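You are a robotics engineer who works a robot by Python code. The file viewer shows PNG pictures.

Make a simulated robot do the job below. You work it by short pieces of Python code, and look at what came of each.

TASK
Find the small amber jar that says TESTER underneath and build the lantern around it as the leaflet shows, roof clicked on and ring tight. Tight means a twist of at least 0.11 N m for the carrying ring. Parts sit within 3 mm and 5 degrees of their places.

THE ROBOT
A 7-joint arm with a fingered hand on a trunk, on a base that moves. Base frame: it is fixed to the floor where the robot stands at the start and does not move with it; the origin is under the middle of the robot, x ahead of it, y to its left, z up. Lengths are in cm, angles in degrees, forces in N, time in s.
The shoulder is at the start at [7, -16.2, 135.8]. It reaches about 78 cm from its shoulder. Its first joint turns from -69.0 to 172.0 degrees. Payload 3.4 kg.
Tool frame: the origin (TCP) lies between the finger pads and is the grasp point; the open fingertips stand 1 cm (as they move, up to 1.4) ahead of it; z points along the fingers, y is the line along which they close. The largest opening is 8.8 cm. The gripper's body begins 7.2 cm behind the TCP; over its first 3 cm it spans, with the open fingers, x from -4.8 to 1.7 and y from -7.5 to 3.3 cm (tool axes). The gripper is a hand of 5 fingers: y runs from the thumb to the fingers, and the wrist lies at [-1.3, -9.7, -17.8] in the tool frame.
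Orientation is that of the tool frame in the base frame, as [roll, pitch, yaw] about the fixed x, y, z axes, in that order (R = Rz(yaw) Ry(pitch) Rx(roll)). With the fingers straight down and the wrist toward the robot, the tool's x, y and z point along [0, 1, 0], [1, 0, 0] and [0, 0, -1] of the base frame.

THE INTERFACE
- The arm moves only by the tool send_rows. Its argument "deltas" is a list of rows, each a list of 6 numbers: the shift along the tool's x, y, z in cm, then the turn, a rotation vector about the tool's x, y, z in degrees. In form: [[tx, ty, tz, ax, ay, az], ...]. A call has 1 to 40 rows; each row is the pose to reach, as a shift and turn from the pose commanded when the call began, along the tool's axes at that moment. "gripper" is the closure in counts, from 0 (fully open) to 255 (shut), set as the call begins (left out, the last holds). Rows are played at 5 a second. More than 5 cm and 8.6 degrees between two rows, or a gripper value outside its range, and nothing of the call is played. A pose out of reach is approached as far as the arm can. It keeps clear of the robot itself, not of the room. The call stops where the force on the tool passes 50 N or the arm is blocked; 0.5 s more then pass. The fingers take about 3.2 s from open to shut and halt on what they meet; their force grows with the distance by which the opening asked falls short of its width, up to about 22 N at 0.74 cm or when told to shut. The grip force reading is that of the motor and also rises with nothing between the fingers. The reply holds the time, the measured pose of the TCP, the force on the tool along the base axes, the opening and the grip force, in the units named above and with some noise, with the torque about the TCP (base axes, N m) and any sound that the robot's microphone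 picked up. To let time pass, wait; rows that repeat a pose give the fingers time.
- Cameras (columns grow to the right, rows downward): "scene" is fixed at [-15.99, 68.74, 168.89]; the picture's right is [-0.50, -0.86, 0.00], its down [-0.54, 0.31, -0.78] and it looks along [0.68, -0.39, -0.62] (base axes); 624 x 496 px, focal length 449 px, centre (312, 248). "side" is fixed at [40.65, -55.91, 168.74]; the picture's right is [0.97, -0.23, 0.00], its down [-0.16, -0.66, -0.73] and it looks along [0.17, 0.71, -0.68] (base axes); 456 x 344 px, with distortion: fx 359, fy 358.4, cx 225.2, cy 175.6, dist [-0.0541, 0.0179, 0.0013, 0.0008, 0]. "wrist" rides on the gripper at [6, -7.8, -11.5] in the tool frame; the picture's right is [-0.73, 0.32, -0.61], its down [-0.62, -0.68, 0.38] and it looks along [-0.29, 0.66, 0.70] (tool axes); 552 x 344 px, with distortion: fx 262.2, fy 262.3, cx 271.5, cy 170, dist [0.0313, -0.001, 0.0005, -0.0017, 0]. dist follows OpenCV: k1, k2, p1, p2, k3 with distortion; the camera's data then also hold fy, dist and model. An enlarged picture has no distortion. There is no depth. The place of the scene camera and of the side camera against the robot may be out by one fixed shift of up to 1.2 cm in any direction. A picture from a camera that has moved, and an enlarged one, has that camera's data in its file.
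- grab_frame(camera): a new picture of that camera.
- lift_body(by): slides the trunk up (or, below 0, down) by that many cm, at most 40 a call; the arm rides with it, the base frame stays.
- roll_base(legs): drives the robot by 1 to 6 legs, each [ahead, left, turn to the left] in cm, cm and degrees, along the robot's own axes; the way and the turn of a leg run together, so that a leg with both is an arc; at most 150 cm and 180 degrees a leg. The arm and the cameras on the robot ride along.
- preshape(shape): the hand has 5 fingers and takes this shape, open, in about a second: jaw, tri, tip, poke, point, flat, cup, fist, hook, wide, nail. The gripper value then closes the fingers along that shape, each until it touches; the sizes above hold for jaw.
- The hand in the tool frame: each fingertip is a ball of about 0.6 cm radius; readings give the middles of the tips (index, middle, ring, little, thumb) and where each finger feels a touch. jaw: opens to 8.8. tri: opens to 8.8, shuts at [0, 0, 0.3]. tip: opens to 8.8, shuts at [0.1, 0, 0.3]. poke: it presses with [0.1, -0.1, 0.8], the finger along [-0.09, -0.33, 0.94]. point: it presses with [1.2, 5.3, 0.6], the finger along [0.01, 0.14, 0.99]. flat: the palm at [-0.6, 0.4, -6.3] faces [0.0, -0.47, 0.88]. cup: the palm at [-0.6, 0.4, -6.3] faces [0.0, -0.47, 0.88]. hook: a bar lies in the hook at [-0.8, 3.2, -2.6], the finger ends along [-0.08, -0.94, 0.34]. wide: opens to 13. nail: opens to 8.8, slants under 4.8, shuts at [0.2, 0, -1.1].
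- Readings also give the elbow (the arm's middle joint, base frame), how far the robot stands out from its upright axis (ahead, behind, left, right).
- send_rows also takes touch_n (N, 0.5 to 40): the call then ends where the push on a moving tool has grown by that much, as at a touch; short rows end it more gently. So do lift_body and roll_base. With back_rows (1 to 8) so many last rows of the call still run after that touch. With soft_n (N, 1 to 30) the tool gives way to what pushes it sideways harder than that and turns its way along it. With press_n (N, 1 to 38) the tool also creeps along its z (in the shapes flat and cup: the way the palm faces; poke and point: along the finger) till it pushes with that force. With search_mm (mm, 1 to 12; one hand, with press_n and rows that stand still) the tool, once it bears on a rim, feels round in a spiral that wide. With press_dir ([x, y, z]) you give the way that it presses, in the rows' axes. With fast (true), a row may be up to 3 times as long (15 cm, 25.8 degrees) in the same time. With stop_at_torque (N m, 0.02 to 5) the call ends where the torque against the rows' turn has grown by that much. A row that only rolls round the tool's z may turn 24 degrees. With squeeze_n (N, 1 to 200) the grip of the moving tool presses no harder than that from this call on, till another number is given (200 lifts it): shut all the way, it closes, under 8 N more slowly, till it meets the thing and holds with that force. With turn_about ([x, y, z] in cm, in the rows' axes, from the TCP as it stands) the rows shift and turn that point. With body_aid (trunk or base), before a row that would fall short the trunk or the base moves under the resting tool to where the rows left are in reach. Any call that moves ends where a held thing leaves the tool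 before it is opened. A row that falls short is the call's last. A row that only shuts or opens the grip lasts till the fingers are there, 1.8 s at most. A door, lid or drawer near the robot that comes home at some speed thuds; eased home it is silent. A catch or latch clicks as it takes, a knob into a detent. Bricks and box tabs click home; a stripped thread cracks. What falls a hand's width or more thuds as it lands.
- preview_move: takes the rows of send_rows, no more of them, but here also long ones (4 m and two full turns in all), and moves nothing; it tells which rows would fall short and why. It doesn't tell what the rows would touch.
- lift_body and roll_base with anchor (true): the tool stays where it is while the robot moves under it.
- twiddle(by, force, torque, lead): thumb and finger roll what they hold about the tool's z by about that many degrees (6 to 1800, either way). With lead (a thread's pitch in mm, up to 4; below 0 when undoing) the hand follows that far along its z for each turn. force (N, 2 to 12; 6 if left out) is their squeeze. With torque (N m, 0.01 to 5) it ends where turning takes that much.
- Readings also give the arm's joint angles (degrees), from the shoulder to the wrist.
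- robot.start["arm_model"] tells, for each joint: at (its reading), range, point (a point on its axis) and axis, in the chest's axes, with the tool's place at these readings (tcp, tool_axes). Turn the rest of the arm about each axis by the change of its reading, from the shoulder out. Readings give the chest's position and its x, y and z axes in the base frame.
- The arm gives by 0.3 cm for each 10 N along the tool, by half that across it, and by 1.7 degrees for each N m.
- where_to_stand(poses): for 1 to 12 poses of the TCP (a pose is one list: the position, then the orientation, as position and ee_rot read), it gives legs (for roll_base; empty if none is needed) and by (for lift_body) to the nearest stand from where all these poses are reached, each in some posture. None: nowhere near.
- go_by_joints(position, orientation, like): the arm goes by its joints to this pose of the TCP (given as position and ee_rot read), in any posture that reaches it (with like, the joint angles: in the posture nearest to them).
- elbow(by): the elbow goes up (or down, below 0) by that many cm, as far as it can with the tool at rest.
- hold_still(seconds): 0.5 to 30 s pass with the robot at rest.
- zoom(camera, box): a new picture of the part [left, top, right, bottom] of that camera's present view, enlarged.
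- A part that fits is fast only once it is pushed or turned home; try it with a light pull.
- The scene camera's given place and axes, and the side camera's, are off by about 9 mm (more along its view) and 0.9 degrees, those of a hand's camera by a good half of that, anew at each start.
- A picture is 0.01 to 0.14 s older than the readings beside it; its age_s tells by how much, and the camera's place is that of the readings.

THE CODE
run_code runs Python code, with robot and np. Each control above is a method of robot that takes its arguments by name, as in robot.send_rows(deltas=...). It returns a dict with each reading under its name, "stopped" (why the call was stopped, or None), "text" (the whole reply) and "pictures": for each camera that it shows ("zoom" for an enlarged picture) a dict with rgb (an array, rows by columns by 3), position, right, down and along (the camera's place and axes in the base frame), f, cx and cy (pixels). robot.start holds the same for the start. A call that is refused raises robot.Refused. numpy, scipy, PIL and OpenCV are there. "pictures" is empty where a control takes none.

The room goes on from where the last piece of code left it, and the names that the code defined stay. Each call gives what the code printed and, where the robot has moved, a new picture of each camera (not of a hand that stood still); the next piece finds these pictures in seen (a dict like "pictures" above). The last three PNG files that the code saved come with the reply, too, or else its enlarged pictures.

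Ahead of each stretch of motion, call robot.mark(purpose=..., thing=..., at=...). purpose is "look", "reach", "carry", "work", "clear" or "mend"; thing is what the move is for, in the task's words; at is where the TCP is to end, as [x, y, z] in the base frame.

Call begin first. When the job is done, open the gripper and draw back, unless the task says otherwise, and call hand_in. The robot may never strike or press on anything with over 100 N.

Request:
begin()

```text
The code runs in /workdir/runs/start0.
t: 0.0
position: [36.07, -34.25, 111.2]
ee_rot: [-179.9, -0.1, 90.1]
ft_force: [0.4, -0.3, -0.1]
ft_torque: [0.0, 0.01, 0.0]
opening: 8.77
finger_force: 0.0
shape: jaw
fingertips: [[0.51, 4.91, 0.16], [-0.84, 4.98, 0.26], [-2.31, 5.03, -0.06], [-3.61, 4.71, -1.64], [-0.01, -5.1, 0.12]]
joint angles: [63.9, 100.8, -83.9, 133.7, 50.6, -44.7, 50.4]
elbow: [4.31, -47.25, 137.5]
trunk travel left (down, up): [-84.4, 9.6]
robot x, y, heading: [0.14, 0.16, 0.0]
stands out: [42.5, 26.1, 26.1, 53.8]
chest position: [0.06, -0.33, 135.74]
chest axes: [[1.0, 0.0, 0.0002], [0.0, 1.0, 0.0023], [-0.0002, -0.0023, 1.0]]
at 0 s; pictures: scene, wrist, side
```

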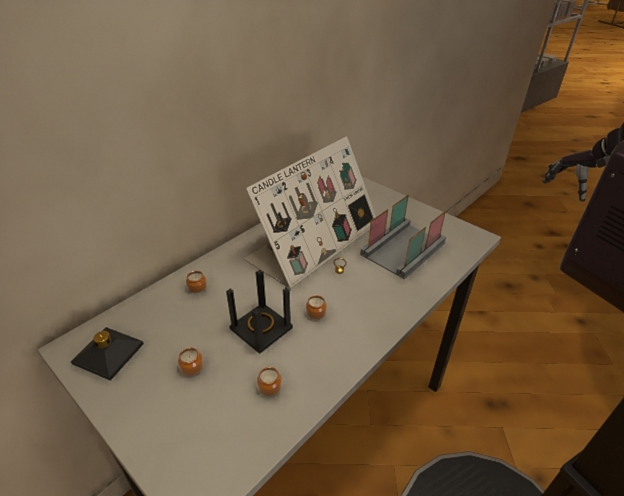

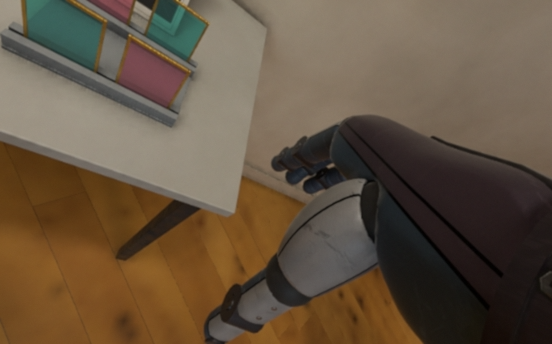

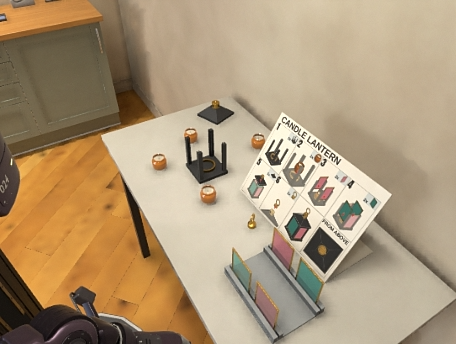

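```python
from PIL import Image
def Z(cam,box,name):
    r=robot.zoom(camera=cam,box=box)
    p=r['pictures']['zoom']
    Image.fromarray(p['rgb']).save(name+'.png')
    return p
p=Z('scene',[240,130,385,290],'z1'); print(p['rgb'].shape, {k:v for k,v in p.items() if k!='rgb'})
p=Z('side',[235,105,395,285],'z2'); print(p['rgb'].shape)
print(robot.start.keys()); print(robot.start['arm_model'])
for c,v in robot.start['pictures'].items(): print(c,{k:x for k,x in v.items() if k!='rgb'})
```

```text
(496, 624, 3) {'position': array([-15.99,  68.74, 168.89]), 'right': array([-0.503 , -0.8643,  0.    ]), 'down': array([-0.5383,  0.3133, -0.7824]), 'along': array([ 0.6762, -0.3935, -0.6228]), 'f': 1392.7, 'cx': 310.4, 'cy': 365.8, 'age_s': 0.083}
(347, 456, 3)
dict_keys(['stopped', 'text', 't', 'position', 'ee_rot', 'ft_force', 'ft_torque', 'opening', 'finger_force', 'shape', 'fingertips', 'joint angles', 'elbow', 'trunk travel left (down, up)', 'robot x, y, heading', 'stands out', 'chest position', 'chest axes', 'pictures', 'arm_model'])
{'at': [63.95, 100.81, -83.9, 133.65, 50.62, -44.71, 50.42], 'range': [[-66.0, 170.0], [-23.0, 147.0], [-147.0, 147.0], [2.0, 144.0], [-164.0, 164.0], [-81.0, 81.0], [-172.0, 172.0]], 'point': [[7.02, -9.19, 0.02], [7.02, -15.85, 0.04], [5.46, -24.95, 0.82], [4.46, -46.72, 1.7], [12.48, -44.59, -1.28], [26.42, -34.96, -6.6], [29.73, -34.97, -10.99]], 'axis': [[0.0, -1.0, 0.0023], [-0.4394, -0.0021, -0.8983], [-0.1684, -0.9821, 0.0847], [0.3431, 0.0221, 0.939], [0.7849, 0.5424, -0.2996], [0.6165, -0.6351, 0.4653], [0.6015, -0.0015, -0.7989]], 'slides': [False, False, False, False, False, False, False], 'tcp': [36.1, -33.73, -24.39], 'tool_axes': [[-0.0012, 1.0, -0.0028], [1.0, 0.0012, -0.0004], [-0.0004, -0.0028, -1.0]]}
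scene {'position': array([-15.99,  68.74, 168.89]), 'right': array([-0.503 , -0.8643,  0.    ]), 'down': array([-0.5383,  0.3133, -0.7824]), 'along': array([ 0.6762, -0.3935, -0.6228]), 'f': 449.3, 'cx': 312.0, 'cy': 248.0, 'age_s': 0.083}
wrist {'position': array([ 28.18, -28.3 , 122.58]), 'right': array([ 0.3244, -0.7269,  0.6054]), 'down': array([-0.6805, -0.6238, -0.3843]), 'along': array([ 0.657 , -0.2874, -0.697 ]), 'f': 262.2, 'cx': 271.5, 'cy': 170.0, 'fy': 262.3, 'dist': array([ 0.0313, -0.001 ,  0.0005, -0.0017,  0.    ]), 'model': 'radial', 'age_s': 0.102}
side {'position': array([ 40.65, -55.91, 168.74]), 'right': array([ 0.9736, -0.2282,  0.    ]), 'down': array([-0.1556, -0.664 , -0.7313]), 'along': array([ 0.1669,  0.712 , -0.682 ]), 'f': 359.0, 'cx': 225.2, 'cy': 175.6, 'fy': 358.4, 'dist': array([-0.0541,  0.0179,  0.0013,  0.0008,  0.    ]), 'model': 'radial', 'age_s': 0.089}
at 0 s; pictures: z1.png, z2.png
```

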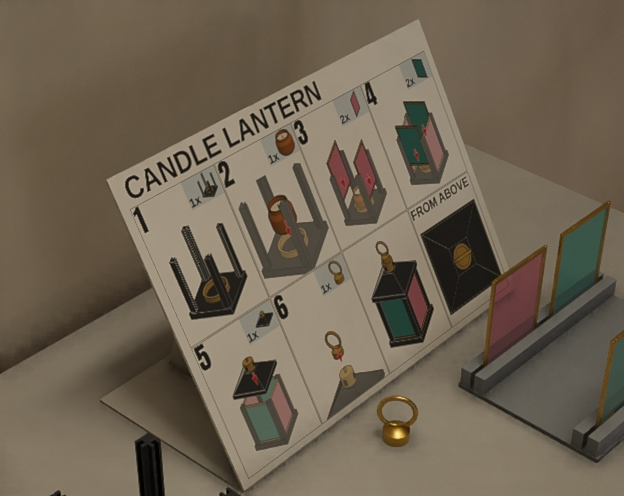

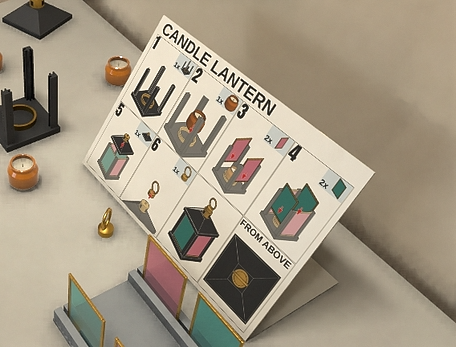

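```python
p=Z('scene',[250,165,325,240],'z1')
p=Z('scene',[305,140,380,215],'z2')
p=Z('scene',[275,205,355,285],'z3')
```

```text
at 0 s; pictures: z1.png, z2.png, z3.png
```

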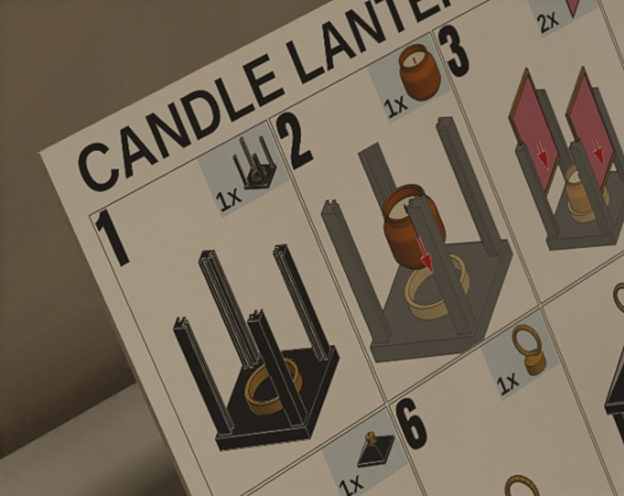

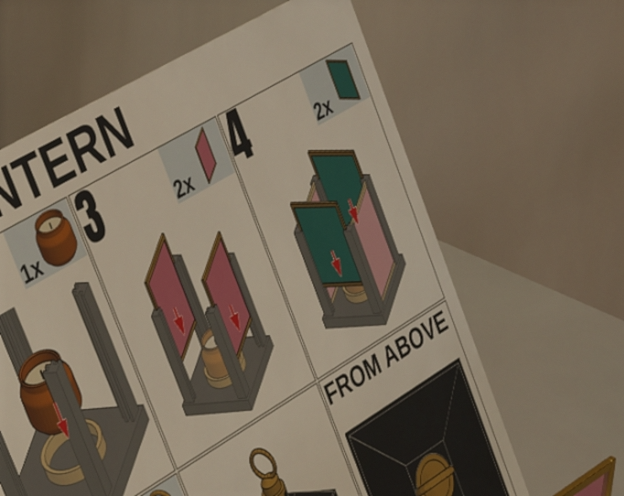

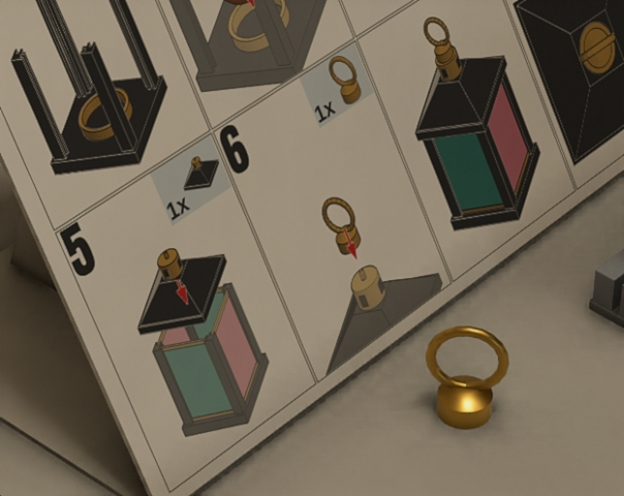

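```python
pf=Z('scene',[215,265,310,360],'z1')
pr=Z('scene',[65,310,150,390],'z2')
pp=Z('scene',[350,185,455,285],'z3')
```

```text
at 0 s; pictures: z1.png, z2.png, z3.png
```

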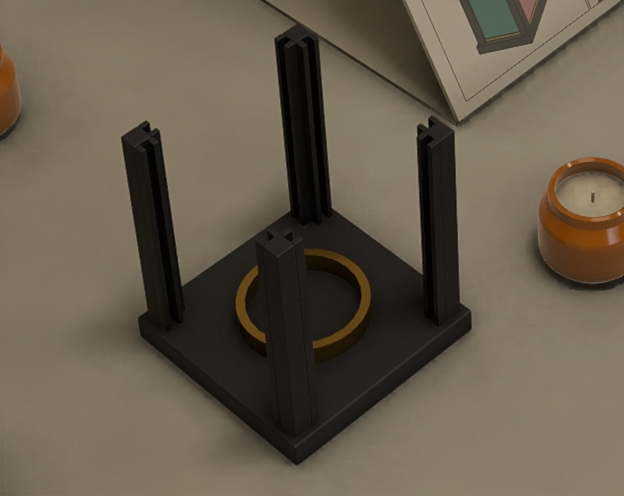

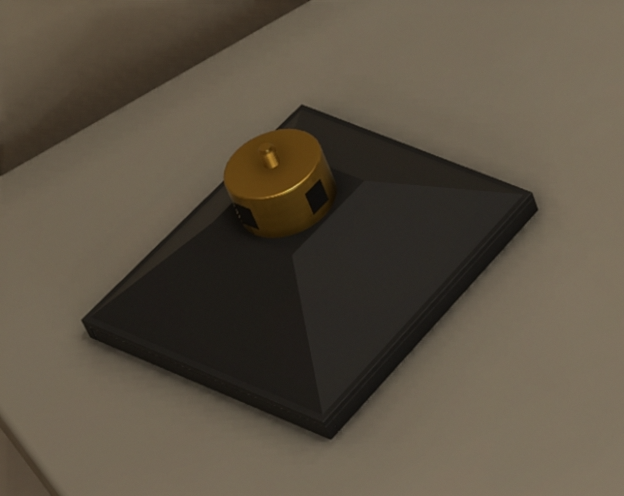

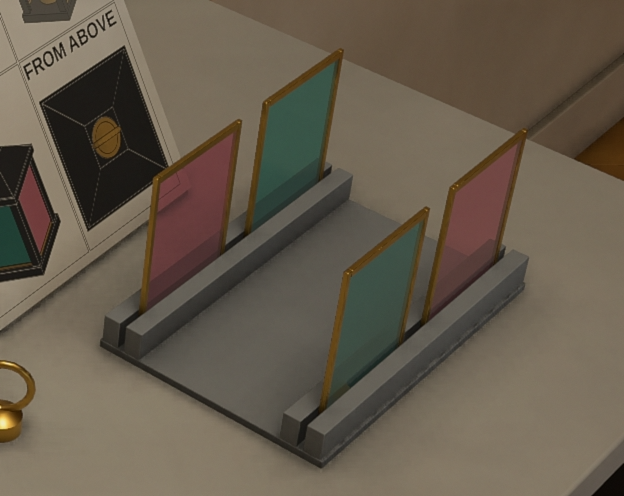

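```python
sf=Z('side',[170,120,246,190],'z1')
sr=Z('side',[180,85,256,142],'z2')
sp=Z('side',[210,220,340,344],'z3')
```

```text
at 0 s; pictures: z1.png, z2.png, z3.png
```

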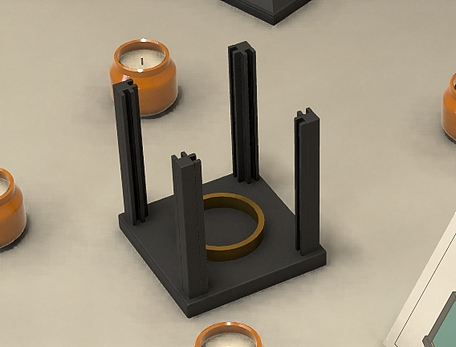

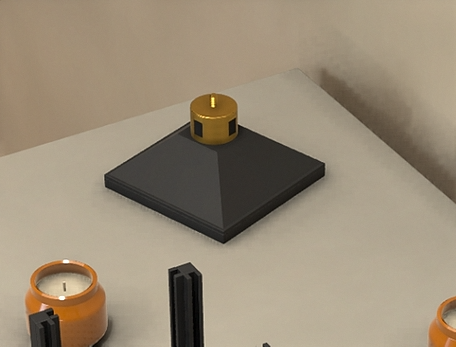

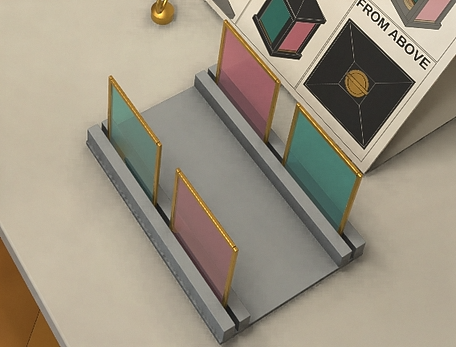

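```python
import cv2
from scipy.spatial.transform import Rotation as Rot
from scipy.optimize import least_squares
np.set_printoptions(precision=2,suppress=True,linewidth=150)
def ray(p,uv):
    u,v=uv
    fx=p['f'];fy=p.get('fy',fx)
    if 'dist' in p and p['dist'] is not None:
        K=np.array([[fx,0,p['cx']],[0,fy,p['cy']],[0,0,1.]])
        x,y=cv2.undistortPoints(np.array([[[u,v]]],float),K,np.array(p['dist'],float))[0,0]
    else: x,y=(u-p['cx'])/fx,(v-p['cy'])/fy
    d=x*np.array(p['right'])+y*np.array(p['down'])+np.array(p['along'])
    return np.array(p['position'],float),d/np.linalg.norm(d)
def proj(p,X):
    X=np.atleast_2d(np.array(X,float))-np.array(p['position'])
    c=np.stack([X@p['right'],X@p['down'],X@p['along']],1)
    fx=p['f'];fy=p.get('fy',fx)
    K=np.array([[fx,0,p['cx']],[0,fy,p['cy']],[0,0,1.]])
    d=np.array(p.get('dist',np.zeros(5)),float)
    return cv2.projectPoints(c,np.zeros(3),np.zeros(3),K,d)[0][:,0,:].squeeze()
def tri(*obs):
    A=np.zeros((3,3));b=np.zeros(3);rs=[]
    for p,uv in obs:
        o,d=ray(p,uv);M=np.eye(3)-np.outer(d,d);A+=M;b+=M@o;rs.append((o,M))
    X=np.linalg.solve(A,b)
    return X,max(np.linalg.norm(M@(X-o)) for o,M in rs)
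def onz(p,uv,z):
    o,d=ray(p,uv);return o+d*(z-o[2])/d[2]
S0=robot.start['pictures']
pairs={
'post++':((pf,(141,134)),(sf,(242,47))),
'post+-':((pf,(297,36)),(sf,(307,115))),
'post--':((pf,(436,129)),(sf,(186,160))),
'post-+':((pf,(279,240)),(sf,(126,88))),
'base-+':((pf,(296,446)),(sf,(118,215))),
'base--':((pf,(471,311)),(sf,(189,303))),
'baseb-+':((pf,(297,464)),(sf,(120,228))),
'baseb--':((pf,(471,328)),(sf,(189,317))),
'stud':((pr,(267,150)),(sr,(213,96))),
'roof--':((pr,(531,193)),(sr,(222,230))),
'roof-+':((pr,(325,422)),(sr,(104,175))),
'roof+-':((pr,(302,105)),(sr,(325,163))),
'pinkfarL':((pp,(156,180)),(sp,(224,19))),
'pinkfarR':((pp,(239,121)),(sp,(279,73))),
'grfarL':((pp,(265,102)),(sp,(298,105))),
'grfarR':((pp,(341,50)),(sp,(362,174))),
'grnearL':((pp,(346,272)),(sp,(111,77))),
'grnearR':((pp,(428,208)),(sp,(160,144))),
'pinknearL':((pp,(453,187)),(sp,(178,170))),
'pinknearR':((pp,(525,130)),(sp,(236,249))),
}
for k,v in pairs.items(): print(k,*tri(*v))
for k,a,b in [('j1',(316,302),(208,191)),('j2',(269,376),(159,158)),('j3',(189,356),(190,132)),('j4',(195,277),(258,138)),('ring',(340,270),(252,224))]:
    print(k,*tri((S0['scene'],a),(S0['side'],b)))
```

```text
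post++ [59.81 46.72 94.47] 0.5581939287096147
post+- [62.47 37.79 94.49] 0.45133030794540424
post-- [53.58 34.97 94.41] 0.4520756280139853
post-+ [50.97 43.98 94.25] 0.494511304784874
base-+ [49.65 44.7  82.18] 0.5415082289038928
base-- [52.96 33.91 82.27] 0.37161665187044396
baseb-+ [49.7  44.73 80.84] 0.5386327260730479
baseb-- [52.95 33.9  80.97] 0.441739810669707
stud [67.74 76.21 88.02] 0.7376919339886749
roof-- [66.57 68.18 81.98] 0.6986520026913743
roof-+ [59.7  77.34 81.79] 0.724540987078284
roof+- [75.88 75.11 81.91] 0.7690547714942486
pinkfarL [67.41  0.16 93.68] 0.29268505792621224
pinkfarR [69.85 -7.49 94.09] 0.0027776861697386347
grfarL [ 70.78 -10.6   93.61] 0.3614875860393577
grfarR [ 73.24 -18.45  93.72] 0.18892998627936353
grnearL [55.1  -3.86 93.55] 0.2742931426884837
grnearR [ 57.43 -11.75  93.67] 0.1900774457605961
pinknearL [ 58.27 -14.46  93.63] 0.23970334059207526
pinknearR [ 60.67 -22.27  93.64] 0.18088846399244446
j1 [54.45 26.1  84.94] 0.5347104930063893
j2 [40.28 46.63 84.88] 0.40943512399305065
j3 [53.98 60.1  84.98] 0.7056060605443052
j4 [79.03 50.17 85.09] 0.7720654039854136
ring [65.26 11.75 81.7 ] 0.2583825101521069
at 0 s; pictures: none, as the robot has not moved
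```

```python
def ZC(cam,X,half=None):
    u,v=proj(S0[cam],X)
    W,H=(624,496) if cam=='scene' else (456,344)
    hw=half or W/12; hh=hw*H/W
    u=np.clip(u,hw,W-hw); v=np.clip(v,hh,H-hh)
    return robot.zoom(camera=cam,box=[float(u-hw),float(v-hh),float(u+hw),float(v+hh)])['pictures']['zoom']
J0={'j1':[54.45,26.1,83.5],'j2':[40.28,46.63,83.5],'j3':[53.98,60.1,83.5],'j4':[79.03,50.17,83.5],'ring':[65.26,11.75,83.5]}
JZ={}
rows=[[],[]]
for k,X in J0.items():
    for i,c in enumerate(['scene','side']):
        p=ZC(c,X);JZ[k,c]=p
        h,w=p['rgb'].shape[:2]
        rows[i].append(cv2.resize(p['rgb'][h//2-100:h//2+100,w//2-100:w//2+100],None,fx=2,fy=2,interpolation=cv2.INTER_CUBIC))
        print(k,c,w,h,p['f'])
Image.fromarray(np.vstack([np.hstack(r[:3]) for r in rows])).save('z1.png')
Image.fromarray(np.vstack([np.hstack(r[3:]) for r in rows])).save('z2.png')
for uv in [(500,239),(38,349),(145,494),(252,494)]: print(onz(S0['scene'],uv,80.8))
for uv in [(234,211),(267,28),(0,131)]: print(onz(S0['wrist'],uv,80.8))
print(tri((S0['scene'],(500,239)),(S0['wrist'],(234,211))))
print(onz(S0['scene'],(434,389),0), onz(S0['wrist'],(121,257),0))
```

```text
j1 scene 624 496 2694.4
j1 side 456 347 2149.9
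j2 scene 624 496 2694.4
j2 side 456 347 2135.7
j3 scene 624 496 2694.4
j3 side 456 347 2142.7
j4 scene 624 496 2694.4
j4 side 456 347 2145.1
ring scene 624 496 2694.4
ring side 456 347 2147.5
[ 53.15 -41.74  80.8 ]
[79.08 91.24 80.8 ]
[31.65 77.06 80.8 ]
[21.61 59.81 80.8 ]
[ 53.18 -42.22  80.8 ]
[113.05 -23.33  80.8 ]
[ 42.62 -10.57  80.8 ]
(array([ 53.53, -42.4 ,  80.26]), np.float64(0.029547104835194314))
[ 56.11 -34.32  -0.  ] [ 54.68 -36.79   0.  ]
at 0 s; pictures: z1.png, z2.png
```

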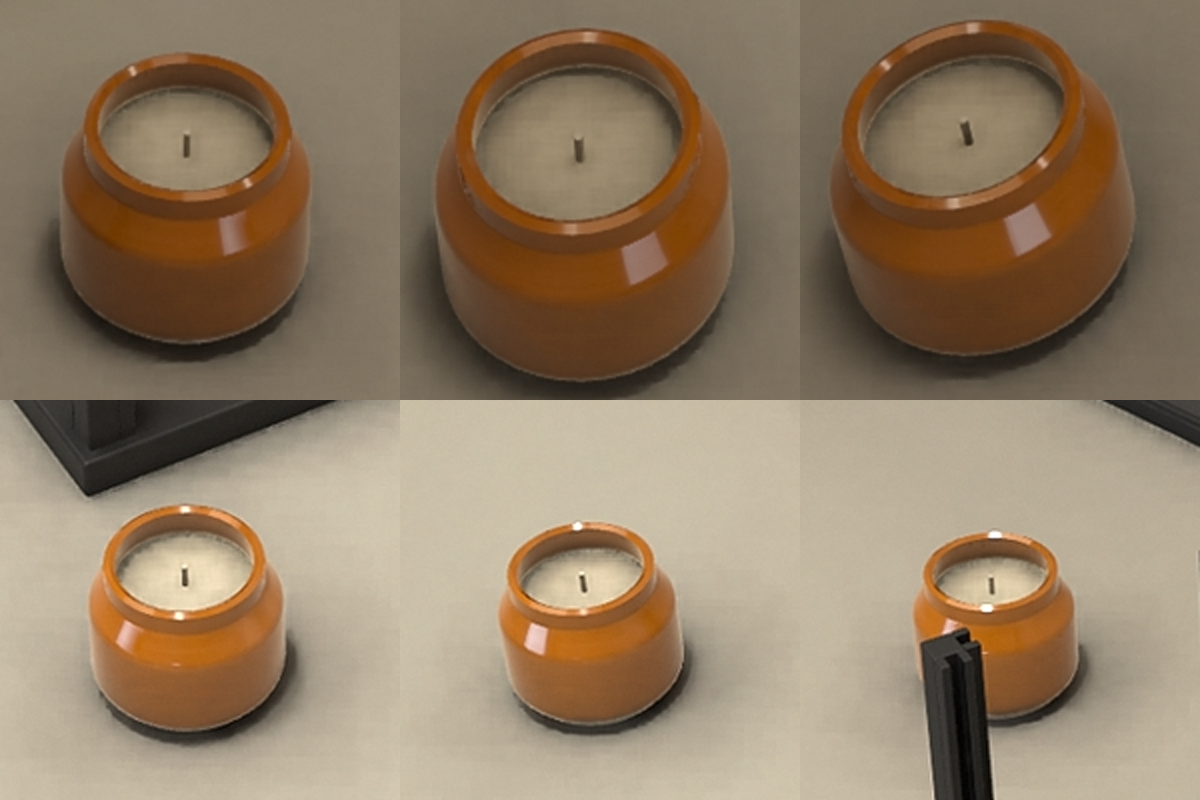

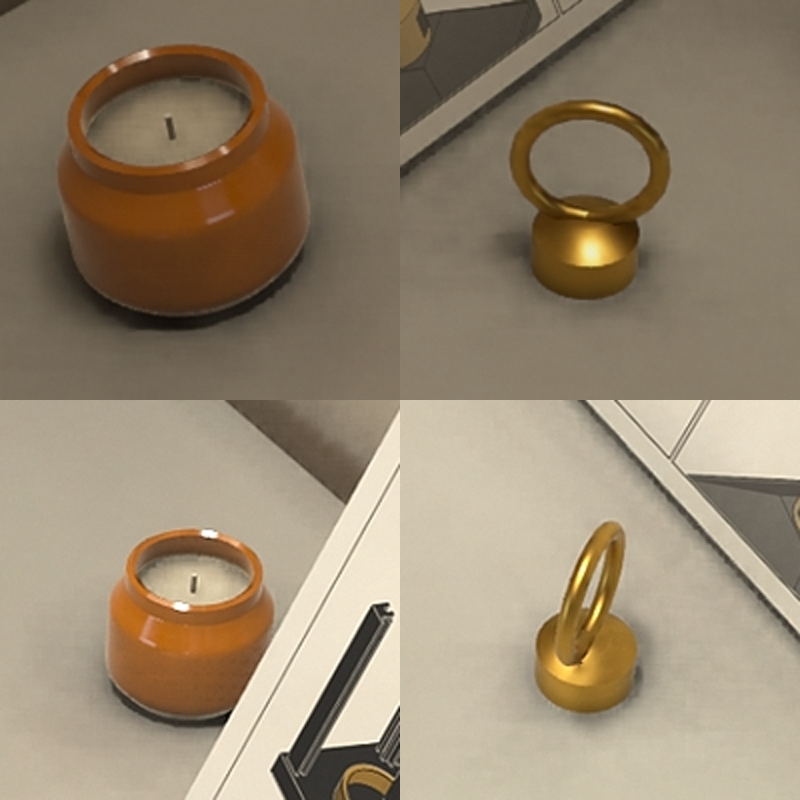

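```python
w0=Z('wrist',[0,0,224,140],'z1')
h0=Z('scene',[520,120,624,220],'z2')
w0b=Z('wrist',[180,120,400,344],'z3')
def RR(r): return Rot.from_euler('xyz',r['ee_rot'],degrees=True).as_matrix()
r=robot.start
tips=np.array(r['position'])+np.array(r['fingertips'])@RR(r).T
print(proj(h0,tips)); print(proj(w0b,tips)); print({k:v for k,v in w0.items() if k!='rgb'})
print(r['position'],r['ee_rot'])
```

```text
[[238.59 295.4 ]
 [253.91 289.93]
 [273.59 277.  ]
 [305.53 246.39]
 [422.49 381.23]]
[[272.26  57.97]
 [292.44  76.96]
 [319.83  93.58]
 [365.09 104.07]
 [186.17 299.71]]
{'position': array([ 28.18, -28.3 , 122.58]), 'right': array([ 0.32, -0.73,  0.61]), 'down': array([-0.68, -0.62, -0.38]), 'along': array([ 0.66, -0.29, -0.7 ]), 'f': 656.1, 'cx': 662.2, 'cy': 419.5, 'age_s': 0.102}
[36.07, -34.25, 111.2] [-179.9, -0.1, 90.1]
at 0 s; pictures: z1.png, z2.png, z3.png
```

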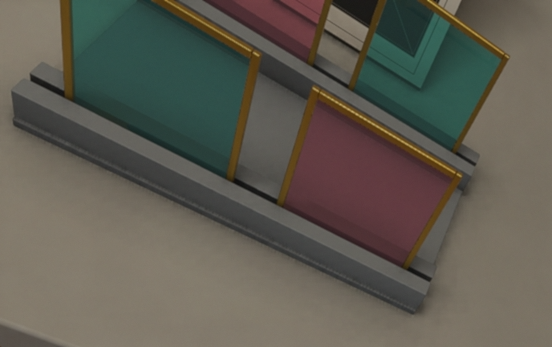

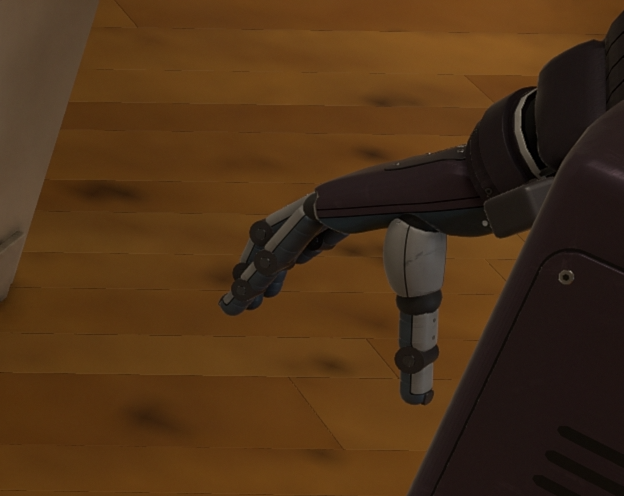

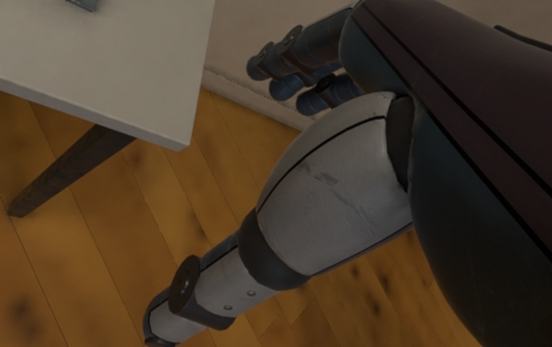

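```python
CAL={'scene':np.zeros(6),'side':np.zeros(6),'wrist':np.zeros(6)}
def camname(p):
    for c in('scene','side'):
        if np.allclose(p['position'],S0[c]['position'],atol=0.02): return c
    return 'wrist'
def cor(p,cal=None):
    c=(cal or CAL)[camname(p)]
    A=np.stack([p['right'],p['down'],p['along']],1)
    U,_,Vt=np.linalg.svd(A);A=U@Vt
    B=A@Rot.from_rotvec(c[3:],degrees=True).as_matrix()
    q=dict(p);q['position']=np.array(p['position'])+A@c[:3];q['right'],q['down'],q['along']=B.T
    return q
def T(*obs): return tri(*[(cor(p),uv) for p,uv in obs])
def P(p,X): return proj(cor(p),X)
OBS={k:list(v) for k,v in pairs.items()}
OBS['grnearR'].append((w0,(257,53)));OBS['pinknearL'].append((w0,(316,88)));OBS['pinknearR'].append((w0,(460,175)));OBS['grfarR'].append((w0,(507,55)))
OBS['tabc']=[(S0['scene'],(500,238.5)),(w0b,(189,145))]
del OBS['pinkfarR']
def jz(k,c,x,y):
    p=JZ[k,c];h,w=p['rgb'].shape[:2]
    return (p,((x%400)/2-0.25+w//2-100,(y%400)/2-0.25+h//2-100))
OBS['j1w']=[jz('j1','scene',187,132),jz('j1','side',185,566)]
OBS['j2w']=[jz('j2','scene',579,136),jz('j2','side',582,573)]
OBS['j3w']=[jz('j3','scene',964,120),jz('j3','side',991,576)]
OBS['j4w']=[jz('j4','scene',168,116),jz('j4','side',194,575)]
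KNOWN=[(h0,(230,304),tips[0],0.15),(h0,(416,392),tips[4],0.15)]
def BA(show=True):
    ks=list(OBS);X0=np.array([T(*OBS[k])[0] for k in ks])
    def f(x):
        cal={'scene':x[:6],'side':x[6:12],'wrist':x[12:18]};X=dict(zip(ks,x[18:].reshape(-1,3)))
        res=[x[:3]/0.7,x[3:6]/0.55,x[6:9]/0.7,x[9:12]/0.55,x[12:15]/0.3,x[15:18]/0.3]
        cache={}
        def e(p,uv,Y):
            if id(p) not in cache: cache[id(p)]=cor(p,cal)
            q=cache[id(p)];dist=(Y-q['position'])@q['along']
            return (proj(q,Y)-uv)*dist/q['f'],dist
        for k in ks:
            for p,uv in OBS[k]:
                er,dist=e(p,uv,X[k]); s=np.hypot(1.0*dist/p['f'],0.06 if camname(p)=='wrist' else 0.02)
                res.append(er/s)
        for p,uv,Y,s in KNOWN: res.append(e(p,uv,Y)[0]/s)
        for g in LEVEL:
            z=np.array([X[k][2] for k in g]);res.append((z-z.mean())/0.03)
        return np.concatenate(res)
    s=least_squares(f,np.r_[CAL['scene'],CAL['side'],CAL['wrist'],X0.ravel()],loss='soft_l1',f_scale=2)
    CAL.update({'scene':s.x[:6],'side':s.x[6:12],'wrist':s.x[12:18]})
    X=dict(zip(ks,s.x[18:].reshape(-1,3)))
    print(CAL,'rms',np.sqrt(np.mean(s.fun**2)))
    if show:
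        for k in ks: print(k,X[k],round(T(*OBS[k])[1],2))
    return X
LEVEL=[['post++','post+-','post--','post-+'],['j1w','j2w','j3w','j4w'],['pinkfarL','grfarL','grfarR','grnearL','grnearR','pinknearL','pinknearR'],['roof--','roof-+','roof+-']]
PT=BA()
for a,b in [((247,187),(277,113)),((346,137),(391,194)),((291,287),(240,190))]: print('leaflet',*T((S0['scene'],a),(S0['side'],b)))
```

```text
{'scene': array([ 0.46, -0.06,  0.11, -0.14,  0.06, -0.59]), 'side': array([-0.2 , -0.29, -0.2 ,  0.34, -0.27, -0.07]), 'wrist': array([ 0.34, -0.36,  0.02,  0.03,  0.19,  0.34])} rms 0.435072252375138
post++ [58.69 46.69 95.42] 0.03
post+- [61.36 37.86 95.41] 0.04
post-- [52.56 35.04 95.41] 0.02
post-+ [49.85 43.95 95.39] 0.02
base-+ [48.53 44.6  83.43] 0.05
base-- [51.86 33.92 83.42] 0.08
baseb-+ [48.57 44.63 82.11] 0.04
baseb-- [51.86 33.91 82.15] 0.01
stud [66.25 75.81 89.18] 0.01
roof-- [65.15 67.86 83.16] 0.01
roof-+ [58.22 76.83 83.15] 0.0
roof+- [74.27 74.74 83.14] 0.02
pinkfarL [66.57  0.5  94.47] 0.02
grfarL [ 69.99 -10.16  94.46] 0.09
grfarR [ 72.48 -17.98  94.47] 0.06
grnearL [54.35 -3.53 94.46] 0.02
grnearR [ 56.72 -11.4   94.48] 0.05
pinknearL [ 57.6  -14.11  94.47] 0.03
pinknearR [ 60.01 -21.88  94.47] 0.03
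tabc [ 53.4  -42.57  81.1 ] 0.09
j1w [53.38 26.25 86.34] 0.01
j2w [39.13 46.49 86.34] 0.01
j3w [52.83 59.84 86.34] 0.01
j4w [77.79 50.14 86.33] 0.04
leaflet [ 77.36  32.69 108.94] 0.6093851373651091
leaflet [ 92.15  -6.78 108.35] 0.005408071712324082
leaflet [64.69 27.59 82.61] 0.12861719056161008
at 0 s; pictures: none, as the robot has not moved
```

```python
AM=robot.start['arm_model']
q0=np.array(AM['at']);QR=np.array(AM['range']);AP=np.array(AM['point']);AX=np.array(AM['axis']);AX/=np.linalg.norm(AX,axis=1)[:,None]
TA=np.array(AM['tool_axes']).T;TC=np.array(AM['tcp'])
def rod(a,t):
    K=np.array([[0,-a[2],a[1]],[a[2],0,-a[0]],[-a[1],a[0],0]]);return np.eye(3)+np.sin(t)*K+(1-np.cos(t))*K@K
def fk(q):
    R=np.eye(3);t=np.zeros(3);pts=[];ax=[]
    for i in range(7):
        pts.append(R@AP[i]+t);ax.append(R@AX[i])
        Ri=rod(AX[i],np.radians(q[i]-q0[i]));t=R@(AP[i]-Ri@AP[i])+t;R=R@Ri
    return R@TC+t,R@TA,np.array(pts),np.array(ax)
def Rz(a): return Rot.from_euler('z',a,degrees=True).as_matrix()
def Rx(a): return Rot.from_euler('x',a,degrees=True).as_matrix()
def Ry(a): return Rot.from_euler('y',a,degrees=True).as_matrix()
RD=np.array([[0,1,0],[1,0,0],[0,0,-1.]])
def DN(az): return Rz(az)@RD
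def ik(pos,R,stand,q=None,it=60):
    x,y,h,z=stand;Rc=Rz(h);p=Rc.T@(np.array(pos)-[x,y,z]);R=Rc.T@R
    q=np.array([30,40,-30,90,30,-20,30.]) if q is None else np.array(q,float)
    mid=QR.mean(1);hr=(QR[:,1]-QR[:,0])/2
    for k in range(it):
        t,Rt,pts,ax=fk(q)
        e=np.r_[(p-t)/30,Rot.from_matrix(R@Rt.T).as_rotvec()]
        J=np.vstack([np.cross(ax,t-pts).T/30,ax.T])
        Jp=J.T@np.linalg.inv(J@J.T+0.003*np.eye(6))
        dq=Jp@e
        if k<it-10: dq+=(np.eye(7)-Jp@J)@(-0.3*((q-mid)/hr)**5)
        dq*=min(1,0.3/ (np.abs(dq).max()+1e-9))
        q=np.clip(q+np.degrees(dq),QR[:,0],QR[:,1])
    return q,np.linalg.norm(e)*30,np.minimum(q-QR[:,0],QR[:,1]-q).min(),Rc@pts[3]+[x,y,z]
AZ=17.2
CAMP=S0['scene']['position']
def showR(az,roll): return DN(az)@Ry(roll)
FC=np.array([55.6,40.9])
tests={'j1':([53.4,26.2,84.5],DN(AZ+20)),'j2':([39.1,46.5,84.5],DN(AZ+40)),'j3':([52.8,59.8,84.5],DN(AZ+30)),'j4':([77.8,50.1,84.5],DN(AZ+20)),
'inU':([*FC,86],DN(AZ)),'inV':([*FC,86],DN(AZ+90)),'pinkL':([54.2,45.3,107],DN(AZ+90)),'pinkLlo':([54.2,45.3,94],DN(AZ+90)),'pinkR':([57,36.4,107],DN(AZ+90)),
'grF':([60,42.3,94],DN(AZ)),'grN':([51,39.5,107],DN(AZ)),'rack1':([71.2,-14,93],DN(AZ)),'rack2':([58.8,-18,93],DN(AZ)),'ring':([64.4,12,85],DN(AZ-30)),'roof':([66.2,75.8,87],DN(AZ+35)),
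'show':([45,45,118],showR(AZ+10,100))}
for st in [(14,28,17,125),(14,35,17,122),(16,30,30,122)]:
    print(st,'u',st[0]*np.cos(np.radians(AZ))+st[1]*np.sin(np.radians(AZ)))
    for k,(p,R) in tests.items():
        q,e,m,el=ik(p,R,st);print('  ',k,q.round(),round(e,1),round(m),el.round())
p,R=tests['show'];d=CAMP-p;print(np.degrees(np.arccos(R[:,2]@d/np.linalg.norm(d))))
def eul(R): return [float(a) for a in Rot.from_matrix(R).as_euler('xyz',degrees=True)]
for ks in (['j1','j2','j3','inU','pinkL','pinkLlo','grF','rack1','rack2','show'],['j1','j2','j3','j4','inU','pinkL','grF','roof','show']):
    print(robot.where_to_stand(poses=[[*map(float,tests[k][0]),*eul(tests[k][1])] for k in ks])['text'])
```

```text
(14, 28, 17, 125) u 21.653722470946118
   j1 [ 15.  53. -54. 126.  15. -60.  48.] 0.0 18 [ 39.  -5. 106.]
   j2 [  4.  10. -58. 120.  -4. -79.  20.] 0.0 2 [30. 13. 94.]
   j3 [ 50.  -2. -84.  76.  20. -63.  55.] 0.0 18 [ 47.  26. 106.]
   j4 [ 64.  -9. -65.  11.  56. -32.   1.] 0.9 9 [ 50.  30. 113.]
   inU [  2.  -9. -23. 111. -20. -81.  17.] 0.0 0 [27. 22. 95.]
   inV [ 55.  33. -82.  92.  84. -50. -41.] 0.0 31 [ 51.   8. 110.]
   pinkL [ 88.  31. -87. 105. 100. -56. -19.] 0.0 25 [ 56.  10. 124.]
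   pinkLlo [ 67.  29. -86.  99.  85. -52. -26.] 0.0 29 [ 54.  11. 114.]
   pinkR [ 87.  46. -86. 109. 107. -60. -32.] 0.0 21 [ 54.   2. 124.]
   grF [  86.   22. -113.  111.   38.  -74.  105.] 0.0 7 [ 56.  15. 122.]
   grN [ 122.   16. -122.  137.   61.  -72.  127.] 0.0 7 [ 53.  17. 140.]
   rack1 [  7.  77. -19.  63. 104. -42. -34.] 0.0 39 [ 38. -13. 118.]
   rack2 [ -1. 106. -63.  83.  31.  23.  68.] 0.0 41 [ 36. -14. 131.]
   ring [ 16.  59. -44. 112.  16. -71.  80.] 0.0 10 [ 39.  -8. 109.]
   roof [ 63. -18. -86.  19.  46. -38.  28.] 22.6 5 [ 45.  36. 113.]
   show [ 11.  24. -28. 142.  51. -37.  86.] 0.0 2 [36.  6. 97.]
(14, 35, 17, 122) u 23.723678821254445
   j1 [  5.  68. -43. 131.  22. -50.  46.] 0.0 13 [ 37.  -4. 109.]
   j2 [ 16.  29. -71. 136.   3. -81.  39.] 1.1 0 [38. 13. 95.]
   j3 [ 59.  12. -93.  98.  25. -67.  66.] 0.0 14 [ 51.  26. 106.]
   j4 [ 59.  14. -66.  51.  47. -46.  17.] 0.0 35 [ 52.  25. 107.]
   inU [ 42.  39. -76. 125.  14. -81.  78.] 4.2 0 [ 47.  11. 103.]
   inV [ 56.  46. -81. 103.  89. -51. -44.] 0.0 30 [ 50.   8. 110.]
   pinkL [ 92.  44. -87. 114. 107. -59. -23.] 0.0 22 [ 54.  11. 123.]
   pinkLlo [ 70.  42. -85. 110.  90. -53. -28.] 0.0 28 [ 53.  11. 114.]
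   pinkR [ 92.  58. -86. 113. 115. -64. -39.] 0.0 17 [ 50.   4. 123.]
   grF [  90.   37. -113.  124.   38.  -74.  101.] 0.0 7 [ 55.  14. 121.]
   grN [ 127.   34. -121.  144.   63.  -74.  118.] 3.2 0 [ 51.  14. 137.]
   rack1 [ 26.  73. -19.  39. 104. -58. -53.] 0.0 23 [ 40.  -4. 114.]
   rack2 [ -5. 104. -62.  63.  23.  40.  78.] 0.0 41 [ 36.  -7. 127.]
   ring [  7.  72. -35. 114.  24. -61.  79.] 0.0 20 [ 37.  -5. 111.]
   roof [ 68. -21. -85.  22.  58. -40.  18.] 12.3 2 [ 45.  43. 112.]
   show [  7.  40. -16. 144.  66. -31.  89.] 5.3 0 [36.  5. 98.]
(16, 30, 30, 122) u 24.155695295278896
   j1 [-13.  72. -36. 139.   6. -56.  67.] 0.0 5 [ 44.  -5. 111.]
   j2 [-20.  -1. -34. 136. -12. -81.  -2.] 0.3 0 [21. 17. 92.]
   j3 [ 58.  17. -91.  99.  23. -72.  74.] 0.0 9 [ 56.  27. 106.]
   j4 [ 54.  27. -63.  66.  39. -51.  33.] 0.0 30 [ 57.  21. 106.]
   inU [ -7. -19.  -2. 129. -23. -81.   1.] 1.7 0 [24. 28. 93.]
   inV [ 50.  56. -76. 112.  79. -46. -30.] 0.0 32 [ 55.   7. 110.]
   pinkL [ 91.  53. -86. 122.  99. -57. -10.] 0.0 22 [ 60.  10. 123.]
   pinkLlo [ 66.  51. -81. 118.  81. -52. -14.] 0.0 26 [ 58.  10. 114.]
   pinkR [ 87.  70. -81. 124. 109. -62. -26.] 0.0 19 [ 55.   2. 122.]
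   grF [  94.   41. -120.  129.   38.  -80.  114.] 0.0 1 [ 61.  16. 123.]
   grN [ 134.   32. -126.  144.   67.  -76.  132.] 6.4 0 [ 55.  18. 140.]
   rack1 [ -3. 106. -68.  66.  32.  33.  81.] 0.0 41 [ 46.  -6. 128.]
   rack2 [-50.  43.  77.  79.  85. -73. -47.] 0.0 8 [ 28.  -8. 108.]
   ring [-37.  68.   6. 124.  17. -68.  86.] 0.0 13 [ 40.  -7. 111.]
   roof [ 68. -16. -81.  19.  54. -40.  23.] 3.6 7 [ 45.  45. 113.]
   show [ -7.  29.  -3. 144.  53. -40.  91.] 12.9 0 [37.  6. 95.]
46.48277184200711
legs: [[15.0, 22.5, 0.0], [0.0, 0.0, 15.0]]
by: -20.0
legs: [[15.0, 37.5, 0.0], [0.0, 0.0, 60.0]]
by: 0.0
at 0 s; pictures: scene, wrist, side
```

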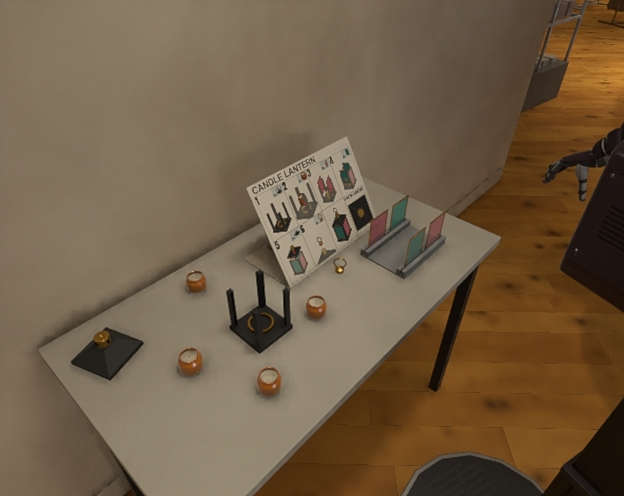

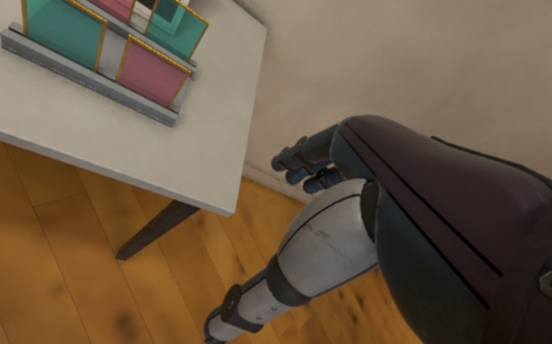

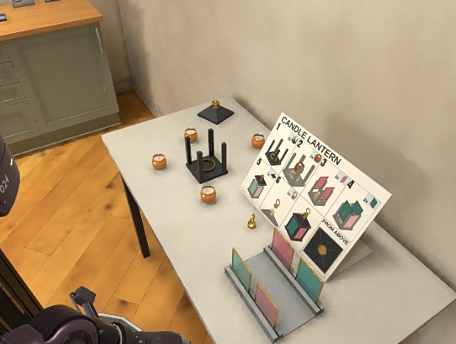

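```python
import time
tests['j1']=([53.4,26.2,84.5],DN(AZ+45));tests['j2']=([39.1,46.5,84.5],DN(AZ+75));tests['j3']=([52.8,59.8,84.5],DN(AZ+60));tests['j4']=([77.8,50.1,84.5],DN(AZ+30))
tests['show']=([42,48,120],showR(AZ+35,95))
tests['rack1hi']=([71.2,-14,99],DN(AZ))
def best(p,R,st):
    out=[]
    for s in ([60,50,-84,100,50,-45,30],):
        q,e,m,el=ik(p,R,st,s,it=36);out.append((min(m,q[3]-12)-10*e,q,el))
    return max(out,key=lambda a:a[0])
ks=['j1','j2','j3','inV','pinkL','pinkLlo','pinkR','grF','grN','rack1','rack2','ring','show']
res=[];t0=time.time()
for u in (14,18,22):
  for v in (16,21,26):
    for h in (17,30,42):
      for z in (122,128,135):
        x,y=(Rz(AZ)@[u,v,0])[:2];st=(x,y,h,z)
        m=[best(*tests[k],st)[0] for k in ks];res.append((min(m),u,v,st,np.array(m).round()))
res.sort(key=lambda a:-a[0])
for r_ in res[:12]: print(round(r_[0],1),r_[1:3],np.array(r_[3]),r_[4],round(best(*tests['j4'],r_[3])[0]),round(best(*tests['inU'],r_[3])[0]))
print(time.time()-t0)
```

```text
12.6 (14, 21) [  7.16  24.2   17.   122.  ] [34. 29. 13. 26. 18. 24. 15. 13. 13. 35. 41. 13. 32.] -102 8
10.6 (18, 21) [ 10.99  25.38  17.   122.  ] [26. 26. 19. 29. 21. 27. 18. 11. 12. 42. 41. 11. 22.] -59 4
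10.4 (18, 26) [  9.51  30.16  17.   122.  ] [28. 26. 29. 28. 20. 26. 16. 11. 10. 28. 28. 18. 20.] -47 5
9.0 (18, 21) [ 10.99  25.38  17.   128.  ] [35. 31. 14. 32. 24. 29. 21.  9.  9. 44. 21. 16. 26.] -84 5
9.0 (14, 16) [  8.64  19.42  30.   122.  ] [26. 28. 23. 31. 20. 27. 18. 10. 10. 45. 32.  9. 26.] -75 5
8.1 (22, 21) [ 14.81  26.57  17.   122.  ] [18. 22. 23. 32. 23. 29. 20.  8.  9. 48. 37.  8. 13.] -4 0
7.7 (14, 21) [  7.16  24.2   30.   122.  ] [28. 29. 34. 30. 19. 27. 16. 10.  8. 28. 35. 17. 23.] -61 5
7.6 (14, 16) [  8.64  19.42  30.   128.  ] [36. 34. 15. 34. 24. 30. 22.  9.  8. 30. 42. 14. 29.] -99 6
6.7 (18, 21) [ 10.99  25.38  30.   122.  ] [20. 23. 33. 34. 22. 29. 18.  7.  7. 29. 33. 15. 13.] -5 1
6.1 (18, 16) [ 12.46  20.61  30.   122.  ] [18. 24. 27. 34. 23. 29. 20.  8.  9. 45. 29.  6. 17.] -32 1
6.0 (18, 16) [ 12.46  20.61  30.   128.  ] [29. 30. 23. 38. 26. 32. 24.  6.  7. 22. 33. 11. 20.] -57 0
5.7 (22, 21) [ 14.81  26.57  17.   128.  ] [28. 27. 19. 35. 26. 31. 24.  6.  8. 42. 44. 14. 17.] -37 -8
8.372354507446289
at 0 s; pictures: none, as the robot has not moved
```

```python
LOG=[];ST={'r':robot.start}
def upd(r,show=True):
    ST['r']=r;LOG.append(r)
    if show:
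        keep=[l for l in r['text'].split('\n') if not l.startswith(('trunk travel','stands out','chest axes','robot x'))]
        print('\n'.join(keep));print('--')
    return r
def cur(): return np.array(ST['r']['position'],float),RR(ST['r'])
def stand():
    r=ST['r'];return (r['chest position'][0],r['chest position'][1],r['robot x, y, heading'][2],r['chest position'][2])
def plan(wps,start=None,v=3.6,w=7.8,sm=2.5):
    p0,R0=start or cur()
    ts=[0];ps=[p0];qs=[Rot.from_matrix(R0).as_quat()];Rp=R0;pp_=p0
    for wp in wps:
        p=np.array(wp[0],float);R=Rp if wp[1] is None else wp[1];vv=wp[2] if len(wp)>2 else v
        rv=Rot.from_matrix(Rp.T@R).as_rotvec()
        d=max(np.linalg.norm(p-pp_)/vv,np.degrees(np.linalg.norm(rv))/w,1e-3);t0=ts[-1]
        for s in np.linspace(0,1,21)[1:]:
            q=Rot.from_matrix(Rp@Rot.from_rotvec(rv*s).as_matrix()).as_quat()
            ts.append(t0+d*s);ps.append(pp_+(p-pp_)*s);qs.append(q if q@qs[-1]>0 else -q)
        Rp=R;pp_=p
    A=np.c_[np.array(ps),np.array(qs)];Tt=ts[-1]+sm;n=int(np.ceil(Tt));out=[]
    for k in range(1,n+1):
        tt=np.linspace(k*Tt/n-sm,k*Tt/n,25)
        a=np.array([np.interp(tt,ts,A[:,j]).mean() for j in range(7)])
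        out.append((a[:3],Rot.from_quat(a[3:]).as_matrix()))
    return out
def torows(poses,start=None):
    p0,R0=start or cur()
    return [[float(x) for x in np.r_[R0.T@(p-p0),Rot.from_matrix(R0.T@R).as_rotvec(degrees=True)]] for p,R in poses]
def go(wps,v=3.6,w=7.8,sm=2.5,start=None,show=True,**kw):
    ps=plan(wps,start,v,w,sm);r=robot.send_rows(deltas=torows(ps,start),**kw)
    ST['cmd']=ps[-1] if not r['stopped'] else None
    return upd(r,show)
def pv(wps,v=3.6,w=7.8):
    rows=torows(plan(wps,None,v,w));n=len(rows)
    if n>40: rows=rows[(n-1)%2::2] if n<=80 else rows[(n-1)%4::4]
    print(n,'rows:',robot.preview_move(deltas=rows)['text'])
def mark(purpose,thing,at): robot.mark(purpose=purpose,thing=thing,at=[float(a) for a in at])
mark('reach','small amber jar',[53.4,26.2,84.5])
th=np.radians(20);Aa=np.array([[np.sin(th),-(1-np.cos(th))],[1-np.cos(th),np.sin(th)]])/th
a,l=np.linalg.solve(Aa,[8.4,25.3]);print(a,l)
upd(robot.roll_base(legs=[[float(a),float(l),20]]))
upd(robot.lift_body(by=-9))
upd(robot.preshape(shape='tri'));print(stand())
```

```text
12.730216414654883 23.576506190213284
t: 2.3
position: [53.47, 5.21, 111.24]
ee_rot: [179.9, -0.1, 110.0]
ft_force: [1.2, -0.4, 0.1]
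ft_torque: [-0.02, 0.03, -0.03]
opening: 8.77
finger_force: 0.0
shape: jaw
fingertips: [[0.51, 4.91, 0.16], [-0.84, 4.98, 0.26], [-2.31, 5.03, -0.06], [-3.61, 4.71, -1.64], [-0.01, -5.1, 0.12]]
joint angles: [63.9, 100.8, -83.9, 133.7, 50.6, -44.7, 50.5]
elbow: [28.16, -17.47, 137.2]
chest position: [8.09, 24.97, 135.81]
--
t: 3.9
position: [53.52, 5.19, 102.35]
ee_rot: [179.8, -0.2, 110.0]
ft_force: [0.3, 0.4, 0.2]
ft_torque: [0.02, 0.01, -0.01]
opening: 8.77
finger_force: 0.1
shape: jaw
fingertips: [[0.51, 4.91, 0.16], [-0.84, 4.98, 0.26], [-2.31, 5.03, -0.06], [-3.61, 4.71, -1.64], [-0.01, -5.1, 0.12]]
joint angles: [63.5, 100.8, -83.2, 133.8, 50.9, -44.9, 50.5]
elbow: [27.99, -17.63, 128.22]
chest position: [7.99, 24.89, 126.64]
--
t: 4.8
position: [53.42, 5.21, 102.29]
ee_rot: [179.9, -0.2, 110.0]
ft_force: [-0.7, -0.3, 0.1]
ft_torque: [-0.01, 0.01, 0.02]
opening: 8.63
finger_force: 0.1
shape: tri
fingertips: [[0.73, 4.93, 0.16], [-0.65, 5.0, 0.31], [-2.12, -0.57, -4.2], [-3.1, -0.67, -4.62], [-0.01, -5.1, 0.12]]
joint angles: [63.5, 100.8, -83.3, 133.8, 50.8, -44.8, 50.5]
elbow: [27.96, -17.57, 128.51]
chest position: [8.0, 24.87, 126.64]
--
(8.0, 24.87, 20.0, 126.64)
at 5 s; pictures: scene, wrist, side
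```

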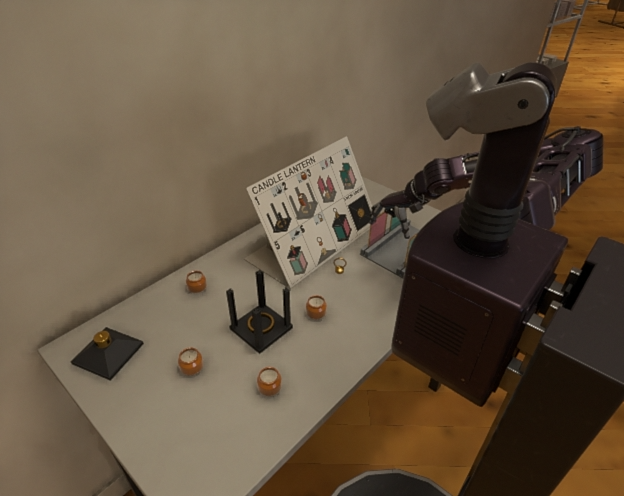

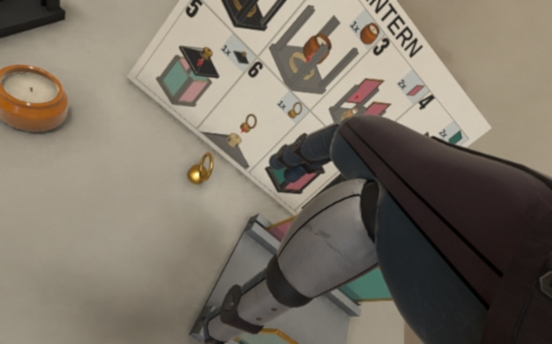

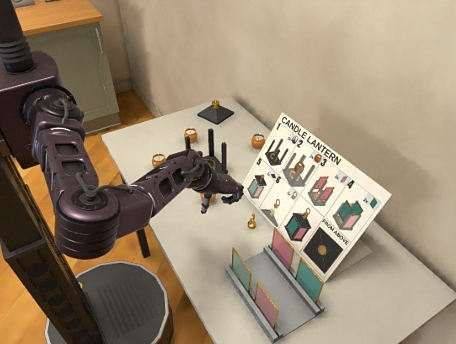

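```python
def tipsW(r=None):
    r=r or ST['r'];return np.array(r['position'])+np.array(r['fingertips'])@RR(r).T
def WZ(X,hw=46):
    w=robot.grab_frame(camera='wrist')['pictures']['wrist']
    u,v=proj(cor(w),X);hh=hw*344/552
    u=np.clip(u,hw,552-hw);v=np.clip(v,hh,344-hh)
    return robot.zoom(camera='wrist',box=[float(u-hw),float(v-hh),float(u+hw),float(v+hh)])['pictures']['zoom']
def draw(p,pts=(),lines=(),s=2,gamma=1,crop=None):
    im=(255*(p['rgb']/255.)**gamma).astype(np.uint8)
    im=cv2.resize(im,None,fx=s,fy=s,interpolation=cv2.INTER_CUBIC)
    for L in lines:
        uv=np.clip((np.atleast_2d(P(p,L))+0.5)*s-0.5,-5000,5000)
        cv2.polylines(im,[(uv*16).round().astype(np.int32)],False,(0,255,0),1,cv2.LINE_AA,4)
    for X in pts:
        uv=np.clip((P(p,X)+0.5)*s-0.5,-5000,5000);cv2.drawMarker(im,tuple(int(round(a)) for a in uv),(255,0,0),cv2.MARKER_CROSS,9,1)
    return im
def save(name,*ims):
    H=max(i.shape[0] for i in ims)
    Image.fromarray(np.hstack([np.pad(i,((0,H-i.shape[0]),(0,0),(0,0))) for i in ims])).save(name+'.png')
t1=tipsW();pc=cur()[0]
h1s=ZC('scene',pc+[0,0,3]);h1d=ZC('side',pc+[0,0,3]);w1=seen['wrist']
w1a=robot.zoom(camera='wrist',box=[0,10,180,135])['pictures']['zoom']
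save('z1',draw(h1s,t1,gamma=0.7));save('z2',draw(h1d,t1,gamma=0.8));save('z3',draw(w1a,[PT['j1w'],PT['base--'],PT['baseb--']],gamma=0.8))
```

```text
at 5 s; pictures: z1.png, z2.png, z3.png
```

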